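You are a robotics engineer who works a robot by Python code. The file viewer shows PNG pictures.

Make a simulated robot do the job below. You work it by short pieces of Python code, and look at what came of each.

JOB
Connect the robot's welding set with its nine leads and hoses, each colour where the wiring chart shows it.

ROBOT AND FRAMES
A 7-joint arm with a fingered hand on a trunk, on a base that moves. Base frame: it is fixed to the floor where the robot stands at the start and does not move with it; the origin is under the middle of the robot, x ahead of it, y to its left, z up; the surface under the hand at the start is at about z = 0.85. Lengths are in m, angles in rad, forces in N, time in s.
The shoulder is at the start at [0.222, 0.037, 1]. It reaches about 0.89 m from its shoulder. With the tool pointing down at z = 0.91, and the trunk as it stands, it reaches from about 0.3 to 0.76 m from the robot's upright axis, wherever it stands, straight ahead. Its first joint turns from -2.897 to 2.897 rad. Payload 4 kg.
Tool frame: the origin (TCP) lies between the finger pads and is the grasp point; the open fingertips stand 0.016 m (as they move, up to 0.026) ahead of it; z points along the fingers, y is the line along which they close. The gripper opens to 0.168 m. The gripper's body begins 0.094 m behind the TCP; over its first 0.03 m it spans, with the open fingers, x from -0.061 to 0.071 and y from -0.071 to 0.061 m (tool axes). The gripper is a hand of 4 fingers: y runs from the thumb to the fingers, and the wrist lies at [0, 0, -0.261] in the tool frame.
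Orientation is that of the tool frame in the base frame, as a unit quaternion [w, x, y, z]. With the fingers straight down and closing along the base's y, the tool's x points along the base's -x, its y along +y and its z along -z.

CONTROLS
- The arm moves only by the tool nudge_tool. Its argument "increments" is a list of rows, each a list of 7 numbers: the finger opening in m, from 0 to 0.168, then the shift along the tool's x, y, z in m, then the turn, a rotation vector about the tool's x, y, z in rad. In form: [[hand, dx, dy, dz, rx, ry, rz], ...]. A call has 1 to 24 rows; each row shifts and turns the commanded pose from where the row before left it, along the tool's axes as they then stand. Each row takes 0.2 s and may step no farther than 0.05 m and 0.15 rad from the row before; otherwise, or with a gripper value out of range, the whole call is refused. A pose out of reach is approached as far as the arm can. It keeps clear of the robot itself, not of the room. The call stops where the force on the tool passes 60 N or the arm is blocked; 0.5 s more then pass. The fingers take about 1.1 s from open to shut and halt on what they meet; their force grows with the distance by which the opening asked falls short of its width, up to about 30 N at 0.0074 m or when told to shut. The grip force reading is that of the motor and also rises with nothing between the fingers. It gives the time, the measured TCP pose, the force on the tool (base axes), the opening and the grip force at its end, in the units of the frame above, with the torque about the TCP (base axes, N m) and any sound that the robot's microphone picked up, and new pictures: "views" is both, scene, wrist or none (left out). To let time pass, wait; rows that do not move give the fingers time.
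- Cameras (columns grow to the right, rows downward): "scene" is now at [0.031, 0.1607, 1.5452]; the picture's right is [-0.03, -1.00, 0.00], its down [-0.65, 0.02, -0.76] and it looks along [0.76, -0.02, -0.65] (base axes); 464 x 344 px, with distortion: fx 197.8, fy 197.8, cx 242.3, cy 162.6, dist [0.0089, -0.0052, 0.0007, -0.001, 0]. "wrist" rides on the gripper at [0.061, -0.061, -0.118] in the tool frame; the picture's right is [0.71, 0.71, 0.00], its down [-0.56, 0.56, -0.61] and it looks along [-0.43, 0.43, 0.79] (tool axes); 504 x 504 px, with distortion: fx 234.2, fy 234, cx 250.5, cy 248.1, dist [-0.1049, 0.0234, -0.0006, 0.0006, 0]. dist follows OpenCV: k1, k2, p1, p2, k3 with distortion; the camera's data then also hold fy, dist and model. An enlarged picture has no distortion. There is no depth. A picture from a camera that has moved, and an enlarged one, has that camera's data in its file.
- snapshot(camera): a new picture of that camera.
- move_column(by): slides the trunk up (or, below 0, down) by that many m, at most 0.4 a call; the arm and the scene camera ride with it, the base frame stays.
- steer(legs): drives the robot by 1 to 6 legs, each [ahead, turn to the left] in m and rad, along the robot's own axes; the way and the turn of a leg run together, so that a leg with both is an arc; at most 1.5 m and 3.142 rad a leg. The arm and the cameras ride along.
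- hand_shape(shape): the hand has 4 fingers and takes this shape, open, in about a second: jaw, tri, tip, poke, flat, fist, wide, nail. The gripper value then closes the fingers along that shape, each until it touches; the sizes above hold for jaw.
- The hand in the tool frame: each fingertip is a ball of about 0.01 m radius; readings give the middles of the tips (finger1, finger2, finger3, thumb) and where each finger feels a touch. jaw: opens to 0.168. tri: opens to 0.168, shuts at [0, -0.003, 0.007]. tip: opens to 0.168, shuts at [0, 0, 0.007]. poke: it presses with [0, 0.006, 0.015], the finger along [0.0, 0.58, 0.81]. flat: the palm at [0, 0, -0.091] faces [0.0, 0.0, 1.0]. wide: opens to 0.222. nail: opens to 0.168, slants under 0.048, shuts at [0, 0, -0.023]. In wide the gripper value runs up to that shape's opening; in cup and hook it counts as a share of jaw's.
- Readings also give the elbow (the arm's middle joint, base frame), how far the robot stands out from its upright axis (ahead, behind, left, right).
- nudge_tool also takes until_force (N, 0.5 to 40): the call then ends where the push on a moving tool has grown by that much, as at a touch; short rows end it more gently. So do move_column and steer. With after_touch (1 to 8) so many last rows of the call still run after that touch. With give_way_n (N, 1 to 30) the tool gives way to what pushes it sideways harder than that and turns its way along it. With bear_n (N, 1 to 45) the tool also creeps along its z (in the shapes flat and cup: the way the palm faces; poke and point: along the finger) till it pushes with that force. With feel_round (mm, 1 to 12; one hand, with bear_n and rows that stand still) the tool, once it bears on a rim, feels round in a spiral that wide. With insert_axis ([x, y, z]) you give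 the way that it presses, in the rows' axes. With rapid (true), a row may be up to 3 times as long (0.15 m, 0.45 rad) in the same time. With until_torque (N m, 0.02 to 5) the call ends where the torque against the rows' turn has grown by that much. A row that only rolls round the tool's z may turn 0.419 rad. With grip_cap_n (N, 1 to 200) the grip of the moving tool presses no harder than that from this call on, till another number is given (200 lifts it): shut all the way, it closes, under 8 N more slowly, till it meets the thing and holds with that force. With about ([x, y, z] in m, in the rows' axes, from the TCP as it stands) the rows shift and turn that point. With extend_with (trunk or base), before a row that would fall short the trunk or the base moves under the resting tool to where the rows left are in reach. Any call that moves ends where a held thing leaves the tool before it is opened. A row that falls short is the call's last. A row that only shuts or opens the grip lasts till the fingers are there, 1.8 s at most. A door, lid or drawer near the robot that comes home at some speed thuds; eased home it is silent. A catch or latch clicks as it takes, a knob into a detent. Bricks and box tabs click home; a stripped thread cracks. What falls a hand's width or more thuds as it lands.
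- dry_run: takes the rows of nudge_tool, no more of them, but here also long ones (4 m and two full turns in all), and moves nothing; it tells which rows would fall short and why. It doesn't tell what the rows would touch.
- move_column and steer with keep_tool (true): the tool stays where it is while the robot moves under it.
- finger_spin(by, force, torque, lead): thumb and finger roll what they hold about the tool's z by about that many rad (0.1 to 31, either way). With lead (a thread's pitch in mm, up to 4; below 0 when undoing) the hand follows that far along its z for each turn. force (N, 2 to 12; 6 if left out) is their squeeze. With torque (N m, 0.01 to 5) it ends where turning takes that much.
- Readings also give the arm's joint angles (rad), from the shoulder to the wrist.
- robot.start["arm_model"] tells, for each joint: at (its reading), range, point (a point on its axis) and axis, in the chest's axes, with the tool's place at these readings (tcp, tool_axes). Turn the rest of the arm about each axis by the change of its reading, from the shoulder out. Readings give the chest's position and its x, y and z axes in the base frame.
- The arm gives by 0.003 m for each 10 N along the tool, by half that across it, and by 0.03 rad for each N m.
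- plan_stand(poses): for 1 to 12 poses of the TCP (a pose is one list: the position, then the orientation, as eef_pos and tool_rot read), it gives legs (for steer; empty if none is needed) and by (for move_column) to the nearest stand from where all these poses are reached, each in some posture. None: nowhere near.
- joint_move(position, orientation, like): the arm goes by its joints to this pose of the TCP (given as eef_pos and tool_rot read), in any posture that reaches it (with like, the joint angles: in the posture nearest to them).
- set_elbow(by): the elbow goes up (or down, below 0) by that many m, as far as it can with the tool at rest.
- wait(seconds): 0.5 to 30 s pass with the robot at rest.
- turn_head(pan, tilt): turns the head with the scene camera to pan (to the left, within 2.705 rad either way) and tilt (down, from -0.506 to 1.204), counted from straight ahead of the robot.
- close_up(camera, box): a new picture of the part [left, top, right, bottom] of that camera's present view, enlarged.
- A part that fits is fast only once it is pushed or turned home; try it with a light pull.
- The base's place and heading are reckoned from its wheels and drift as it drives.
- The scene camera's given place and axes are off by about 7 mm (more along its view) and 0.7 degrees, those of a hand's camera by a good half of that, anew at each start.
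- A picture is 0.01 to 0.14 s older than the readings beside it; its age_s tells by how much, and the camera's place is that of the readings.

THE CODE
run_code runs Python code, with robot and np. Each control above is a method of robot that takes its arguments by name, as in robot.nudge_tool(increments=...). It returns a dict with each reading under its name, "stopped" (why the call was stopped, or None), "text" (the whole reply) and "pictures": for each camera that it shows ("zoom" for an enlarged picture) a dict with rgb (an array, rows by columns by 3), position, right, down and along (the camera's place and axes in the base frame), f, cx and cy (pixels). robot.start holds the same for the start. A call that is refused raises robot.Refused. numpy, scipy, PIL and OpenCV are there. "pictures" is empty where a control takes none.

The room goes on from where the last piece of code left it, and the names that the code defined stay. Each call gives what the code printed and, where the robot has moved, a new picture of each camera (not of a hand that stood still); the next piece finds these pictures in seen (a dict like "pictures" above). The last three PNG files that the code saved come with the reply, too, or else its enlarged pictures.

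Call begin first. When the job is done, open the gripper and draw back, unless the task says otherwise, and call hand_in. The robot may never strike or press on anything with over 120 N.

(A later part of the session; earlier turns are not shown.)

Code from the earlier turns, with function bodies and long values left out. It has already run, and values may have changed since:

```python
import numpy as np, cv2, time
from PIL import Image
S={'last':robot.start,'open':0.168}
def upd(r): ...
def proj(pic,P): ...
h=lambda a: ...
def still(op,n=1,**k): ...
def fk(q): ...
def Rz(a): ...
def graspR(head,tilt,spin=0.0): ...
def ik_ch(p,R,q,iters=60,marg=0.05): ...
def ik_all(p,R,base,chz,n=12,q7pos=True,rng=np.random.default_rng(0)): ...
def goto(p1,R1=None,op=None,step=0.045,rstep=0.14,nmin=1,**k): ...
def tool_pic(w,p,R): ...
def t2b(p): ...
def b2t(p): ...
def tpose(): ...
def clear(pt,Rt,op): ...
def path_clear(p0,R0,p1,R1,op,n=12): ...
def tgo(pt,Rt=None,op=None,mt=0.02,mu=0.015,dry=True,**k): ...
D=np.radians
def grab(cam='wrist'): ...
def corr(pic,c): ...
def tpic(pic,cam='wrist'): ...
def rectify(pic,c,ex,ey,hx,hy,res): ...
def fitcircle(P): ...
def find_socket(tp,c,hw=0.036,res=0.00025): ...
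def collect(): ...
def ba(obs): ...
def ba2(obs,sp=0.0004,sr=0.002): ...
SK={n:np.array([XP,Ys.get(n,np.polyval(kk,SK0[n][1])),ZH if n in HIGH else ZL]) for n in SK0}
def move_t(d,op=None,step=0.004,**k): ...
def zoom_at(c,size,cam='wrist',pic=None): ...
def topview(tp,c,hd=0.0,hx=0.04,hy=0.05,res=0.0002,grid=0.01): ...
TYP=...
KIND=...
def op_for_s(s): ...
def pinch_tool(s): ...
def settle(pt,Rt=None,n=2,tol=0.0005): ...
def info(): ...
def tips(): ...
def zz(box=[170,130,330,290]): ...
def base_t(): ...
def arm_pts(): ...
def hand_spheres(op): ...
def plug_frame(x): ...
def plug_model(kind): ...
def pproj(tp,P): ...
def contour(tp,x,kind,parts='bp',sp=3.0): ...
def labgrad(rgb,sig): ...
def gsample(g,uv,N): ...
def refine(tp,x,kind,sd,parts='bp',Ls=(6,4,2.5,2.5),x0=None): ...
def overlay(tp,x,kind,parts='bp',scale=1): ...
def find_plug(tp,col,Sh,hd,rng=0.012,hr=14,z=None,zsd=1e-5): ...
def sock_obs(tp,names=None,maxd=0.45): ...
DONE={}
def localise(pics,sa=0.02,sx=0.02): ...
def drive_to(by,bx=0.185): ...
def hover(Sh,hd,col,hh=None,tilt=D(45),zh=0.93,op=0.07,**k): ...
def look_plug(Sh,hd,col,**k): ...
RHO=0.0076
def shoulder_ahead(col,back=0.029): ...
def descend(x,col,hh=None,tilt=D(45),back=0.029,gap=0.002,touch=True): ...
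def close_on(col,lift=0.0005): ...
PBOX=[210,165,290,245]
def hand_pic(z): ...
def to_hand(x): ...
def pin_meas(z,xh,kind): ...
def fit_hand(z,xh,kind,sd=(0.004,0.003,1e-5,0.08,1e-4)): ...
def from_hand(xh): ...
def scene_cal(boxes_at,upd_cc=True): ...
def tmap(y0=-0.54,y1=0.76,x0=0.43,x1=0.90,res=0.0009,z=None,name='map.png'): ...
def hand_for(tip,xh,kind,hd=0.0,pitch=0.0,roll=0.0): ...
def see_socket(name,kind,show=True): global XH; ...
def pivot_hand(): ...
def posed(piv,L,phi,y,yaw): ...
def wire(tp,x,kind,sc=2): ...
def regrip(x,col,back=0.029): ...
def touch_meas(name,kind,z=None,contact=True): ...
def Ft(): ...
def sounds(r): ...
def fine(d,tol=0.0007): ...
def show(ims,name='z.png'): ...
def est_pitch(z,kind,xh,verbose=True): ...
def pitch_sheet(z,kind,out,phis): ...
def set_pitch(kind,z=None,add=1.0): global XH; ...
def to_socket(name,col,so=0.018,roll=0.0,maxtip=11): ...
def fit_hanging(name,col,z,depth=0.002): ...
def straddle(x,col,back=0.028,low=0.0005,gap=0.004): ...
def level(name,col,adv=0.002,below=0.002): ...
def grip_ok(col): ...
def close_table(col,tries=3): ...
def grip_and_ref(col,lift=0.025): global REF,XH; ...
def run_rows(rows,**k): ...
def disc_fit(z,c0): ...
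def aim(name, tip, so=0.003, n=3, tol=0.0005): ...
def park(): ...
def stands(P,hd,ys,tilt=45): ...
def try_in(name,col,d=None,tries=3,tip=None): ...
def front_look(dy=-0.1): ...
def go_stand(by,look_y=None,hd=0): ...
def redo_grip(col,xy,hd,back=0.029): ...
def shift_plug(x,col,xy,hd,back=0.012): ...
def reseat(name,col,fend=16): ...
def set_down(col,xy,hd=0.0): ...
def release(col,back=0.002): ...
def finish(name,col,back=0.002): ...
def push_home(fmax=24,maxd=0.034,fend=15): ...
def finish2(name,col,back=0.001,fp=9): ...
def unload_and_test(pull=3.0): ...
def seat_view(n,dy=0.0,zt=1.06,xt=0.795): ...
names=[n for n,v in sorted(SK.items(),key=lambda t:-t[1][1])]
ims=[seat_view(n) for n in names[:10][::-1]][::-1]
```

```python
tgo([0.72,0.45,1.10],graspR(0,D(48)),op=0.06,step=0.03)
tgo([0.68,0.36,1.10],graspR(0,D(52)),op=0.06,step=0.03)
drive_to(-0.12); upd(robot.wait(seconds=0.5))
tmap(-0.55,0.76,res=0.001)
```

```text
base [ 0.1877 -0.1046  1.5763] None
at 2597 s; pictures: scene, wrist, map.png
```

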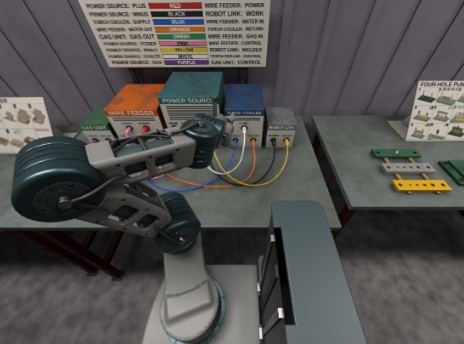

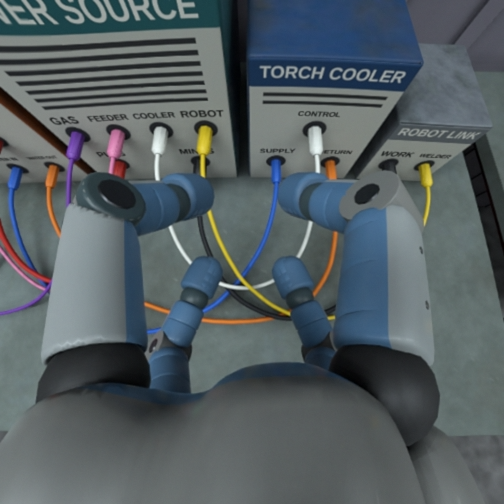

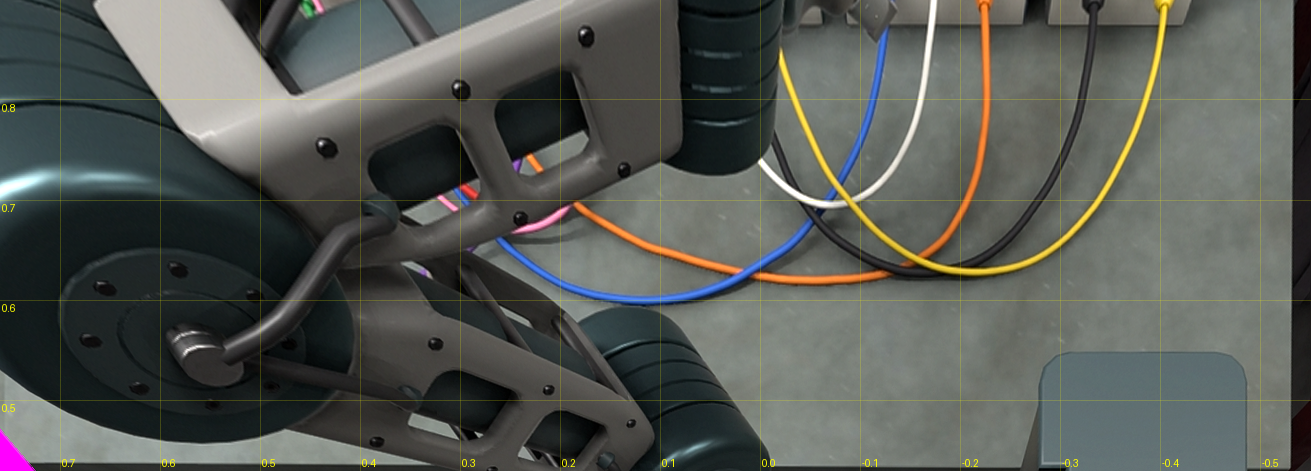

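```python
from scipy.ndimage import map_coordinates, gaussian_filter
def ring_filled(tp,c,rng=0.014):
    g=gaussian_filter(tp['rgb'].astype(float).mean(2),0.6)
    an=np.radians(np.arange(-10,191,10)); e=np.c_[0*an,np.cos(an),np.sin(an)]
    def sc(C):
        o=[]
        for r in (0.0143,0.0179):
            uv=proj(tp,(C[:,None]+r*e[None]).reshape(-1,3)); o.append(map_coordinates(g,[uv[:,1],uv[:,0]],order=1,mode='nearest').reshape(len(C),-1))
        dd=np.log(o[1]+10)-np.log(o[0]+10); return np.clip(dd,-0.3,0.6).mean(1)+0.1*dd.mean(1)
    cc=c
    for R,st in ((rng,0.001),(0.0015,0.0002)):
        a,b=[v.ravel() for v in np.meshgrid(np.arange(-R,R+1e-9,st),np.arange(-R,R+1e-9,st))]
        C=cc+np.c_[0*a,a,b]; s=sc(C); cc=C[s.argmax()]
    return cc,s.max()
def sock_obs(tp,names=None,maxd=0.40):
    out={}
    for n,c in SK.items():
        if (c-tp['position'])@tp['along']<0.05 or np.linalg.norm(c-tp['position'])>maxd: continue
        u,v=proj(tp,c)[0]
        if not(20<u<tp['rgb'].shape[1]-20 and 10<v<tp['rgb'].shape[0]-10): continue
        cc,s=ring_filled(tp,c); print('  ',n,((cc-c)*1000).round(1),round(s,2))
        if s>0.5: out[n]=proj(tp,cc)[0]
    return out
tgo([0.70,-0.08,1.06],graspR(0,D(48)),op=0.06,step=0.03); upd(robot.wait(seconds=0.5))
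localise([grab()])
```

```text
P_GAS [0.  6.1 0.5] 0.65
   P_FEEDER [0.  6.9 0.9] 0.67
   P_COOLER [ 0.   6.5 -0.1] 0.69
   P_ROBOT [ 0.   6.3 -0.5] 0.7
   P_MINUS [ 0.   5.9 -0.7] 0.55
   T_CTRL [ 0.   5.9 -0.9] 0.69
   T_SUP [ 0.   6.1 -1.1] 0.68
   T_RET [ 0.   4.9 -0.3] 0.55
   P_GAS [ 0.  -0.1  0.5] 0.65
   P_FEEDER [0.  0.3 1.3] 0.67
   P_COOLER [0.  0.1 0.5] 0.69
   P_ROBOT [ 0.  -0.1  0.3] 0.7
   P_MINUS [ 0.  -0.5  0.1] 0.55
   T_CTRL [0.  0.3 0.3] 0.69
   T_SUP [0.  0.1 0.5] 0.68
   T_RET [ 0.  -0.5  1.7] 0.53
localise [['P_GAS', 'P_FEEDER', 'P_COOLER', 'P_ROBOT', 'P_MINUS', 'T_CTRL', 'T_SUP', 'T_RET']] dA deg -0.23 dxy [-0.0012  0.0063] cost 16.6 base [ 0.1888 -0.1145  1.5773]
at 2598 s; pictures: scene, wrist
```

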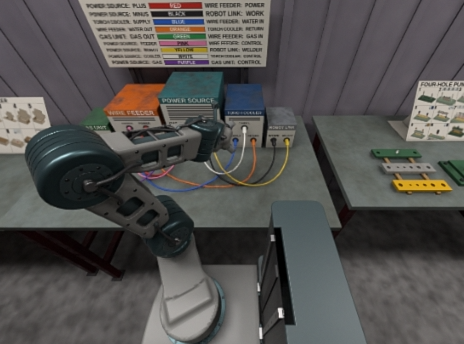

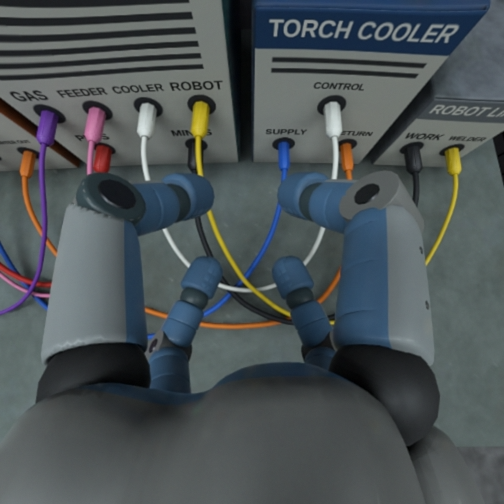

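```python
ims=[seat_view(n) for n in names[10:][::-1]][::-1]
Image.fromarray(np.vstack([np.hstack(ims[:4]),np.hstack(ims[4:8])])).save('a.png'); info()
```

```text
tcp [0.7955 0.0259 1.0593] F [ 0.2047 -0.4562  0.2   ] op 0.0596 gf 0.0 q [0.817, 0.895, -0.002, 2.039, -0.099, 0.325, 2.293]
at 2612 s; pictures: scene, wrist, a.png
```

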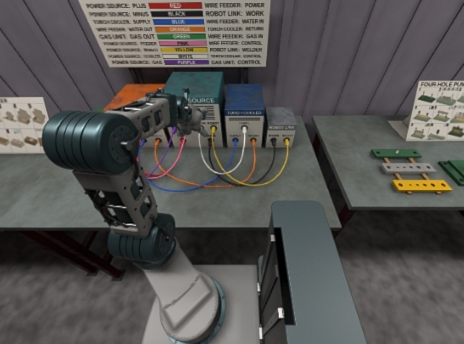

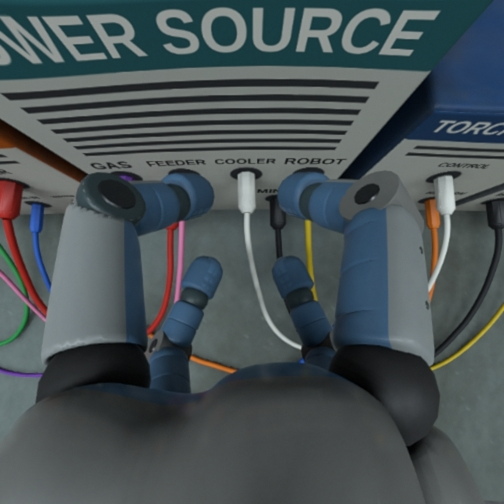

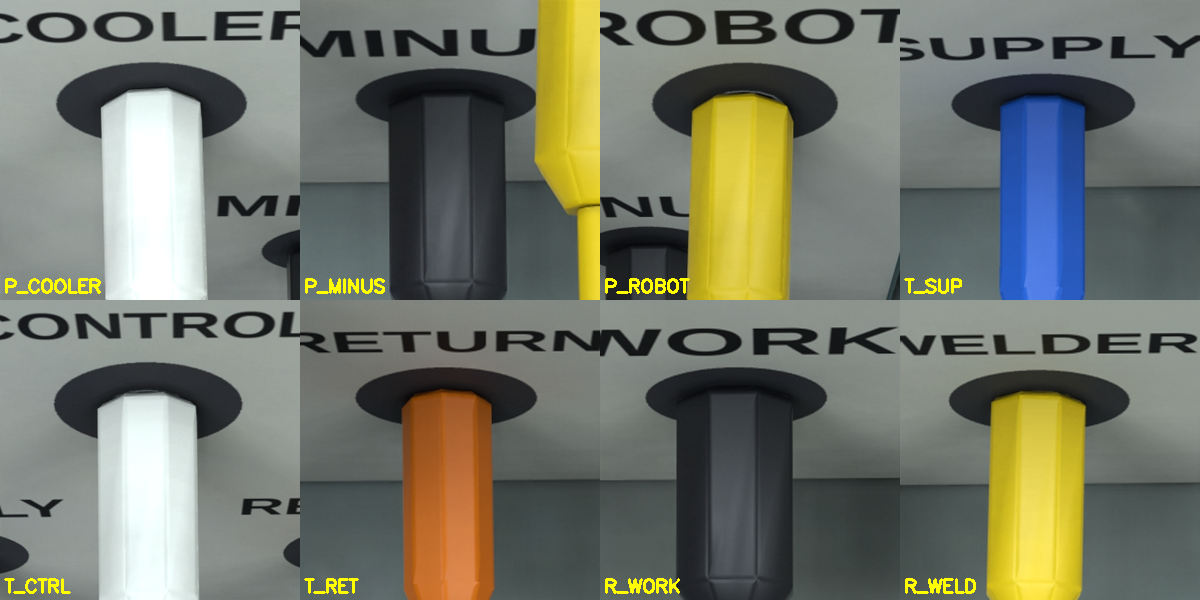

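```python
def reseat2(name,col,fend=16):
    kind=KIND[col]; Rp=TYP[kind]['R']; s=Rp+RHO; Rt=graspR(0,D(45)); op=op_for_s(s+0.002)
    C=SK[name]-[0.001+0.034,0,0.001]; pt=C-Rt@pinch_tool(s)
    tgo(pt+[-0.02,0,0.04],Rt,op=0.06,mu=0.005); upd(robot.wait(seconds=0.5))
    z=zoom_at(SK[name]-[0.02,0,0],0.09); tp=tpic(z); x=find_plug(tp,col,SK[name][:2]-[0.001,0],0,rng=0.005,hr=4,z=SK[name][2]); before=z['rgb']
    pt[1]=x[1]-0.034*np.sin(x[3]); still(op,2); S['open']=op
    tgo(pt+[-0.003,0,0.018],Rt,mu=-0.002); settle(pt+[-0.002,0,0.016],Rt); r=move_t([0.001,0,-0.016],step=0.002,until_force=4); print('F',Ft(),r['stopped']); tips()
    close_on(col,lift=0); p0=tpose()[0]; log=[]
    for i in range(9):
        r=move_t([0.0015,0,0],step=0.001); f=Ft()
        if np.abs(f[1:]).max()>2.5: move_t([0,np.clip(f[1]/6000,-.001,.001),np.clip(f[2]/6000,-.001,.001)]); f=Ft()
        log.append(f"{(tpose()[0]-p0)[0]*1000:.1f}:{-f[0]:.0f}{sounds(r) or ''}")
        if f[0]<-fend: break
    print(' '.join(log),Ft()); za=zz(PBOX); return [cv2.resize(before,(300,300)),za['rgb'][100:400,60:440]]
tgo([0.78,0.088,1.06],graspR(0,D(45)),op=0.06)
ims=reseat2('P_FEEDER','pink',fend=18)
z=unload_and_test(pull=4.0)
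show(ims+[z['rgb'][100:400,60:440]],'a.png'); print(Ft())
```

```text
pink shoulder [0.8752 0.0891 0.9807] head [-3.1  0. ] fit 0.31
F [-1.1 -0.5  1.1] None
tips uvz [[17.8, 17.8, 6.2], [-19.1, 17.4, 6.0], [-18.2, -19.0, 7.4], [17.7, -18.3, 7.2]]
touch uvz [None, None, [-17.2, -10.4, 9.1], [22.6, -14.8, 17.8]]
op 0.0311 gf 5.1 F [-3.2, -0.4, 0.2]
tips uvz [[14.0, 14.1, 4.7], [-15.0, 15.0, 4.8], [-16.1, -16.0, 5.1], [13.4, -13.9, 4.7]]
touch uvz [None, [-14.8, 7.5, 9.4], [-15.2, -9.1, 9.6], None]
-0.1:6 1.8:5 2.8:8 2.6:11 2.6:14 2.4:18 2.7:22 [-21.6  -1.    2.6]
unloaded [-0.8 -0.1  0. ] pull [-0.9, 0.5, 3.4, 5.1] moved [-0.2  0.5 -0.2] []
[ 1.6 -1.6 -1.4]
at 2650 s; pictures: scene, wrist, a.png
```

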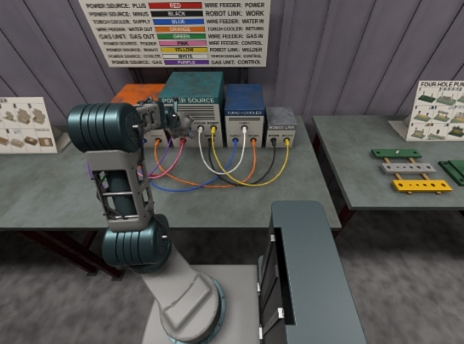

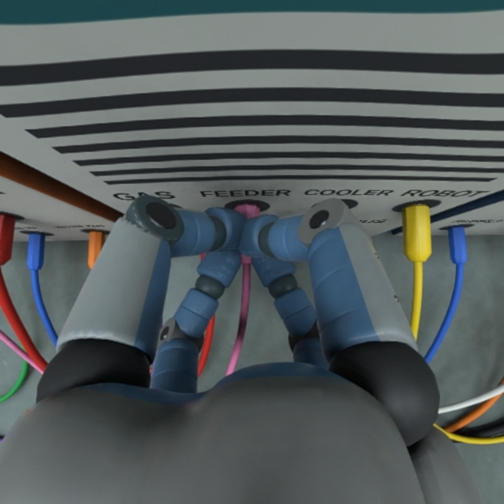

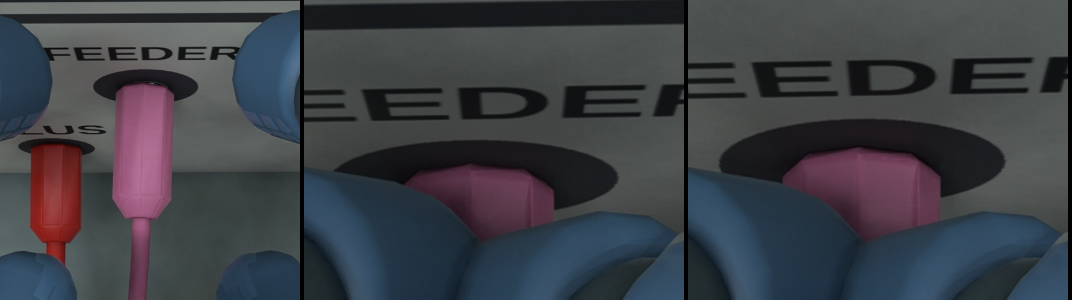

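```python
def repush_release(name,col,back=0.001,fp=9):
    log=[]
    for i in range(8):
        move_t([0.0012,0,0]); f=Ft(); log.append(float(round(-f[0],1)))
        if f[0]<-fp: break
    for i in range(6):
        f=Ft()
        if f[0]>-4: break
        move_t([-0.0009,0,0])
    print('repush',log,'left',Ft()); release(col,back)
    return seat_view(name)
a=repush_release('P_FEEDER','pink')
tgo([0.78,SK['P_ROBOT'][1],1.06],graspR(0,D(45)),op=0.06,step=0.03)
ims=reseat2('P_ROBOT','yellow',fend=18)
z=unload_and_test(pull=4.0)
show([a]+ims+[z['rgb'][100:400,60:440]],'a.png'); print(Ft())
```

```text
repush [0.6, 1.8, 3.8, 8.0, 9.0, 11.7] left [-2.7  0.8 -0.2]
released [-0.1 -0.7  0. ] [ 0.5 -0.7 -0.9] []
yellow shoulder [ 0.8758 -0.0353  0.9807] head [-1.7  0. ] fit 0.42
F [0.3 1.1 0. ] None
tips uvz [[17.8, 18.4, 7.2], [-17.9, 17.6, 7.5], [-19.1, -18.5, 6.0], [18.5, -18.6, 6.8]]
op 0.0276 gf 30.2 F [-3.9, -0.7, -1.5]
tips uvz [[2.7, 3.8, -2.3], [-12.4, 13.0, 4.2], [-13.2, -14.1, 5.5], [8.3, -8.3, 0.0]]
touch uvz [None, [-12.7, 8.3, 5.9], [-13.0, -8.5, 5.6], None]
0.2:7 0.4:8 2.6:12 2.9:15 3.0:17 2.9:20 [-19.5  -0.4  -0.8]
unloaded [ 0.1  0.4 -5.4] pull [-1.7, -1.6, -0.7, 0.1, 0.1] moved [-5.4  1.5  2. ] []
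[ 0.1 -1.1 -0.7]
at 2702 s; pictures: scene, wrist, a.png
```

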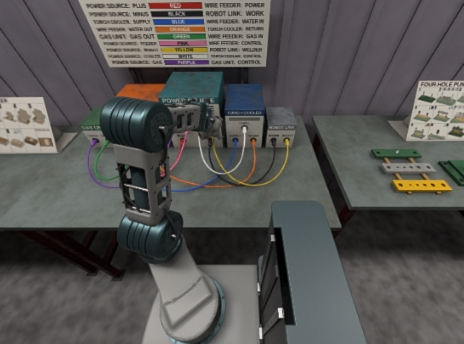

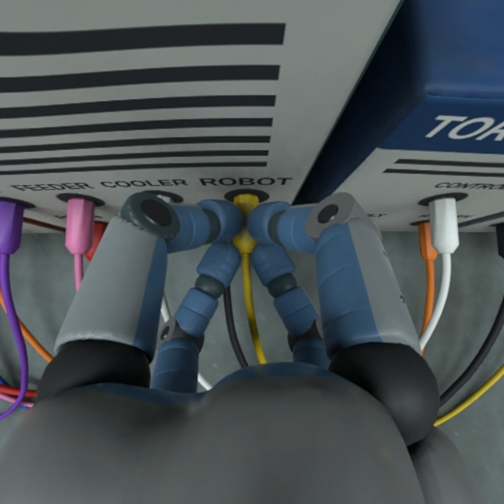

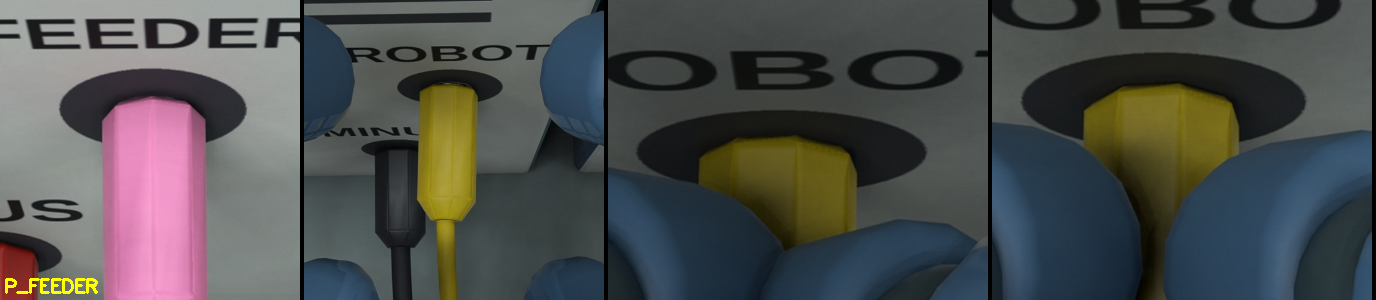

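```python
tips(); a=repush_release('P_ROBOT','yellow'); show([a],'a.png'); info()
```

```text
tips uvz [[11.1, 10.5, 3.7], [-12.1, 11.7, 5.0], [-13.9, -13.3, 6.4], [11.9, -12.0, 3.8]]
touch uvz [None, [-9.7, 5.7, 9.4], [-9.9, -6.8, 8.3], None]
repush [1.9, 4.1, 5.5, 6.7, 7.1, 9.0, 11.9] left [-3.6  0.1 -1. ]
released [ 0.1 -0.  -0.1] [ 0.8 -0.3 -0.9] []
tcp [ 0.7953 -0.0366  1.0609] F [ 0.1292 -0.3366 -0.5   ] op 0.06 gf 0.0 q [0.962, 0.935, -0.031, 2.073, -0.232, 0.326, 2.206]
at 2718 s; pictures: scene, wrist, a.png
```

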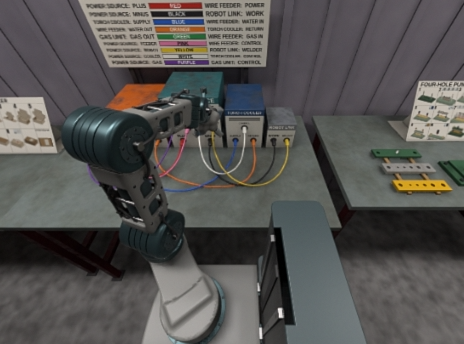

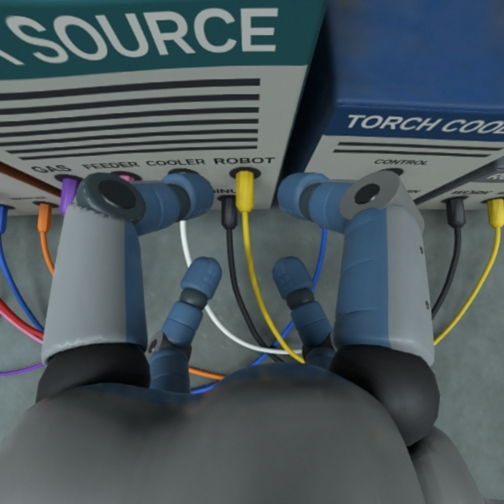

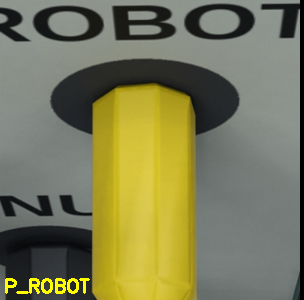

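```python
tgo([0.78,SK['T_CTRL'][1],1.06],graspR(0,D(45)),op=0.06,step=0.03)
ims=reseat2('T_CTRL','white',fend=17)
z=unload_and_test(pull=4.0)
a=repush_release('T_CTRL','white')
show(ims+[z['rgb'][100:400,60:440],a],'a.png'); info()
```

```text
white shoulder [ 0.8774 -0.1814  0.9807] head [0.5 0. ] fit 0.68
F [-0.4 -0.7 -0.4] None
tips uvz [[18.4, 18.1, 6.8], [-18.3, 18.6, 6.3], [-18.6, -18.6, 7.8], [18.7, -18.2, 6.9]]
op 0.0294 gf 5.2 F [-2.7, -1.1, 1.0]
tips uvz [[11.6, 11.0, 4.4], [-15.3, 15.0, 4.8], [-13.2, -13.4, 5.0], [14.3, -14.6, 5.4]]
touch uvz [None, [-11.8, 9.1, 8.5], [-10.6, -7.2, 9.7], None]
0.8:6 1.1:8 3.8:11 3.1:10 5.6:11 5.2:14 5.2:16 5.5:21 [-20.7  -1.   -0.8]
unloaded [-0.3 -1.8  1.2] pull [0.3, -0.1, -0.8, -0.8, 0.1] moved [-3.7  1.4  0. ] []
repush [2.3, 2.8, 6.6, 7.8, 8.6, 11.9] left [-3.5 -1.4  0.6]
released [0.1 0.2 0.5] [ 0.4 -0.6 -0.6] []
tcp [ 0.796  -0.1824  1.0601] F [-0.2198 -0.9755 -0.7   ] op 0.0589 gf 0.0 q [1.26, 1.025, 0.075, 1.962, -0.517, 0.398, 2.033]
at 2771 s; pictures: scene, wrist, a.png
```

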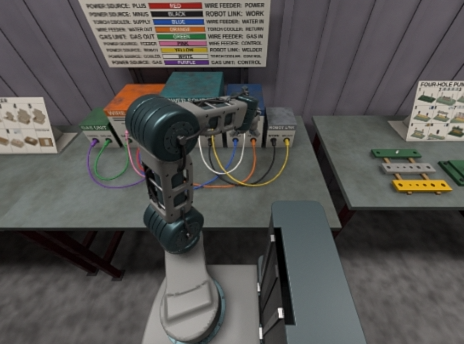

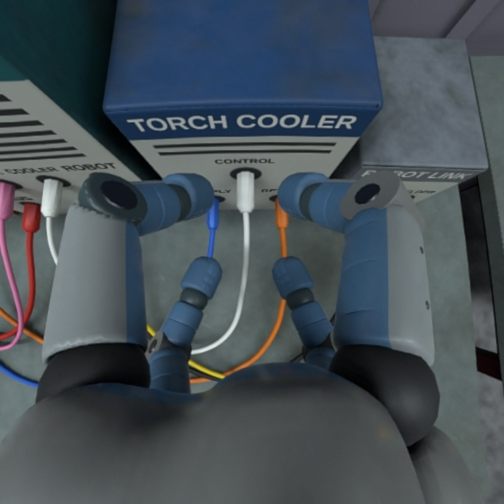

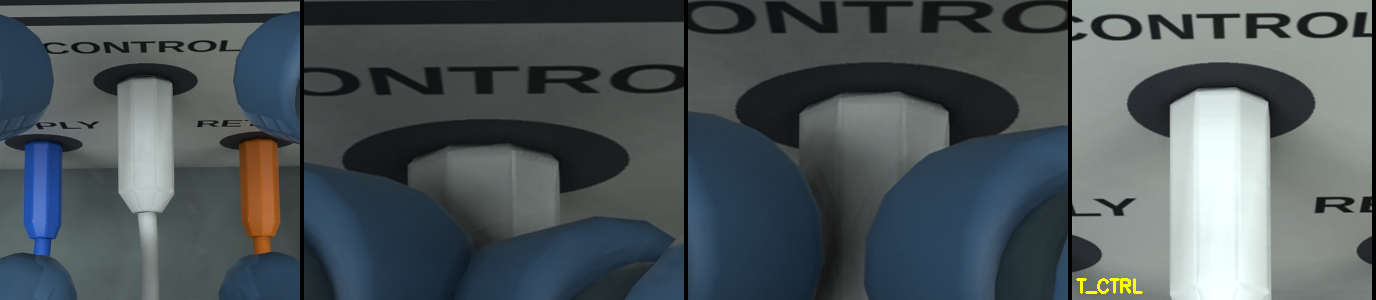

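```python
tgo([0.72,-0.15,1.10],graspR(0,D(48)),op=0.07,step=0.03)
park(); drive_to(0.08); upd(robot.wait(seconds=5))
a=robot.close_up(camera='scene',box=[140,0,315,75])['pictures']['zoom']['rgb']
b=robot.close_up(camera='scene',box=[115,95,230,205])['pictures']['zoom']['rgb']
c=robot.close_up(camera='scene',box=[205,95,345,205])['pictures']['zoom']['rgb']
Image.fromarray(cv2.resize(a,None,fx=2,fy=2,interpolation=cv2.INTER_CUBIC)).save('chart.png')
show([cv2.resize(b,None,fx=1.5,fy=1.5,interpolation=cv2.INTER_CUBIC),cv2.resize(c,None,fx=1.5,fy=1.5,interpolation=cv2.INTER_CUBIC)],'a.png'); info()
```

```text
base [0.1843 0.0734 1.5973] None
tcp [0.3658 0.6277 1.1224] F [ 0.283   0.3462 -0.7   ] op 0.0686 gf 0.1 q [0.051, 0.602, -0.14, 1.751, -0.258, 1.183, 2.32]
at 2784 s; pictures: scene, wrist, chart.png, a.png
```

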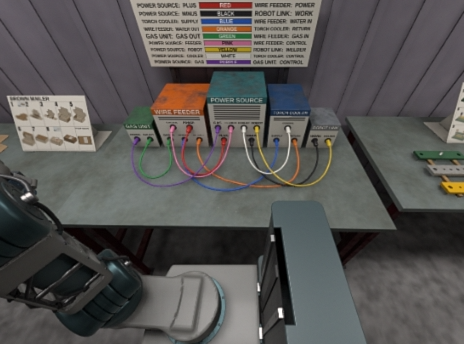

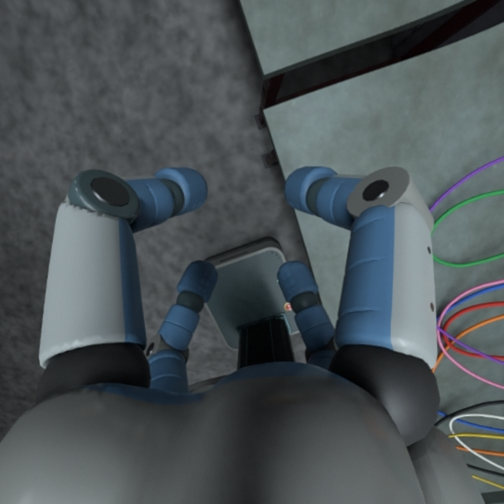

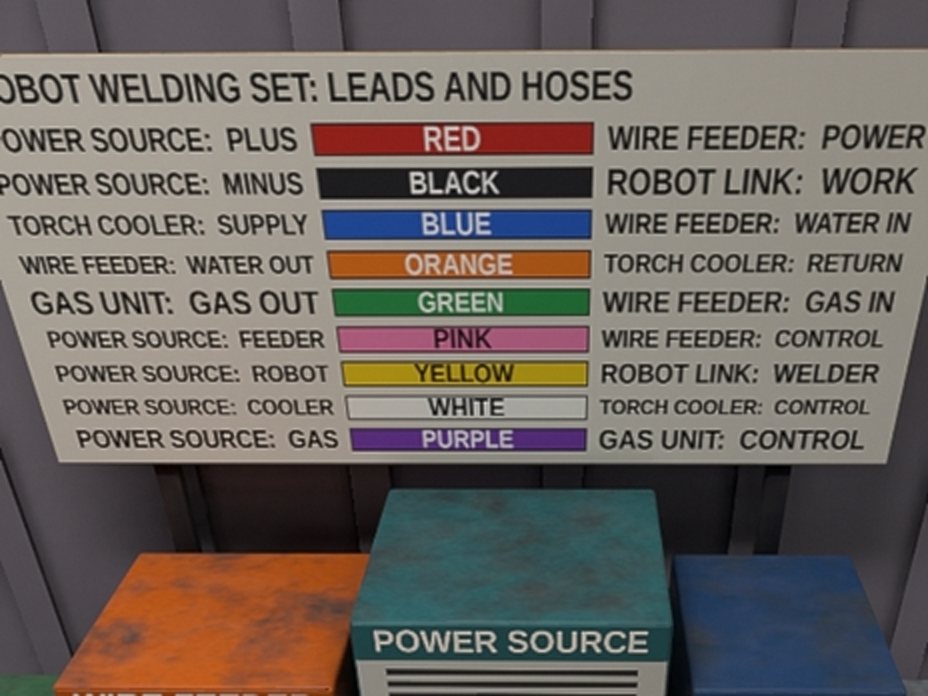

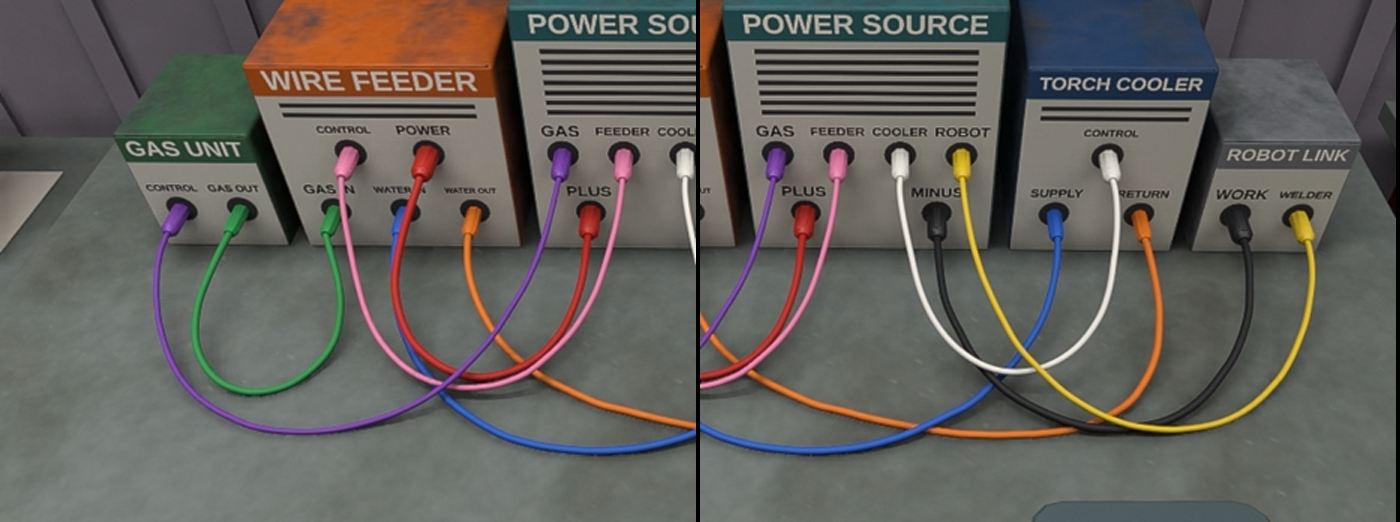

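```python
still(0.10,2); r=upd(robot.wait(seconds=20)); print(sounds(r))
b=robot.close_up(camera='scene',box=[120,95,345,205])['pictures']['zoom']['rgb']
show([cv2.resize(b,None,fx=2,fy=2,interpolation=cv2.INTER_CUBIC)],'a.png'); info()
```

```text
[]
tcp [0.3658 0.6277 1.1224] F [-0.283  -0.3462  0.3   ] op 0.0991 gf 0.0 q [0.051, 0.602, -0.14, 1.751, -0.258, 1.183, 2.32]
at 2805 s; pictures: scene, wrist, a.png
```

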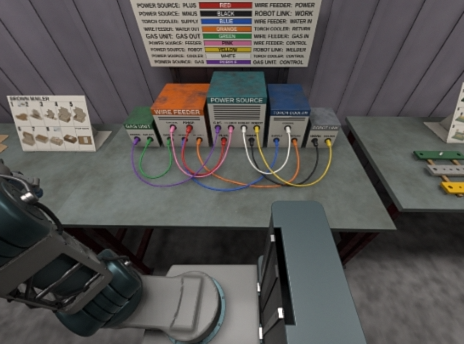

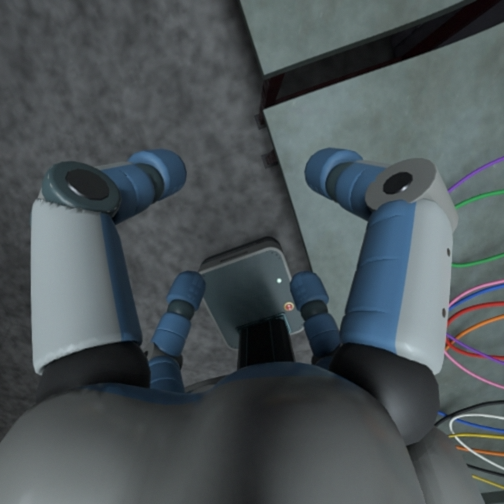

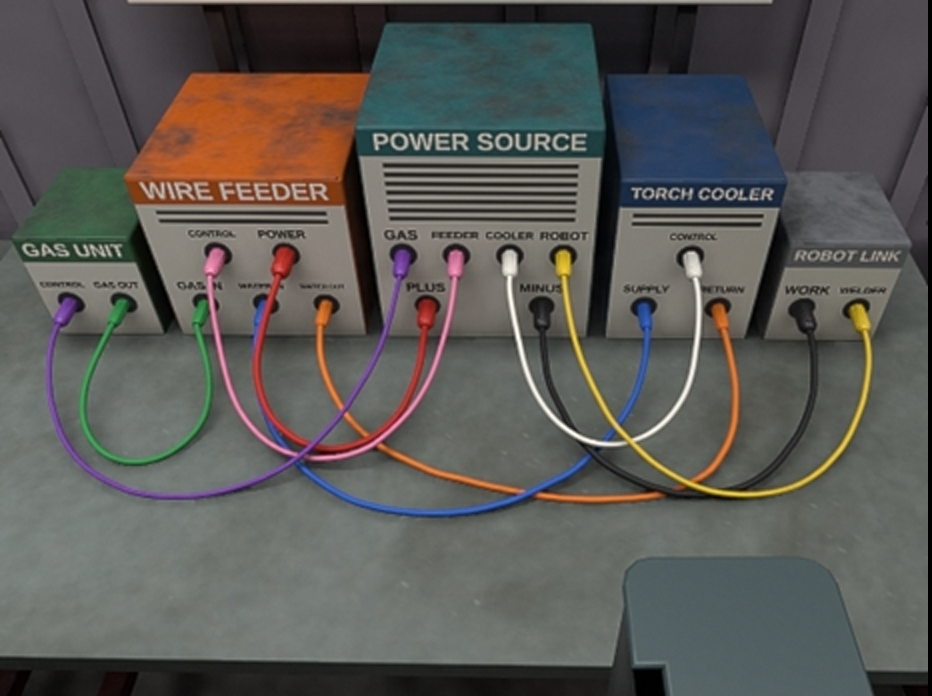

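Request:
hand_in()

```text
Handed in.
```

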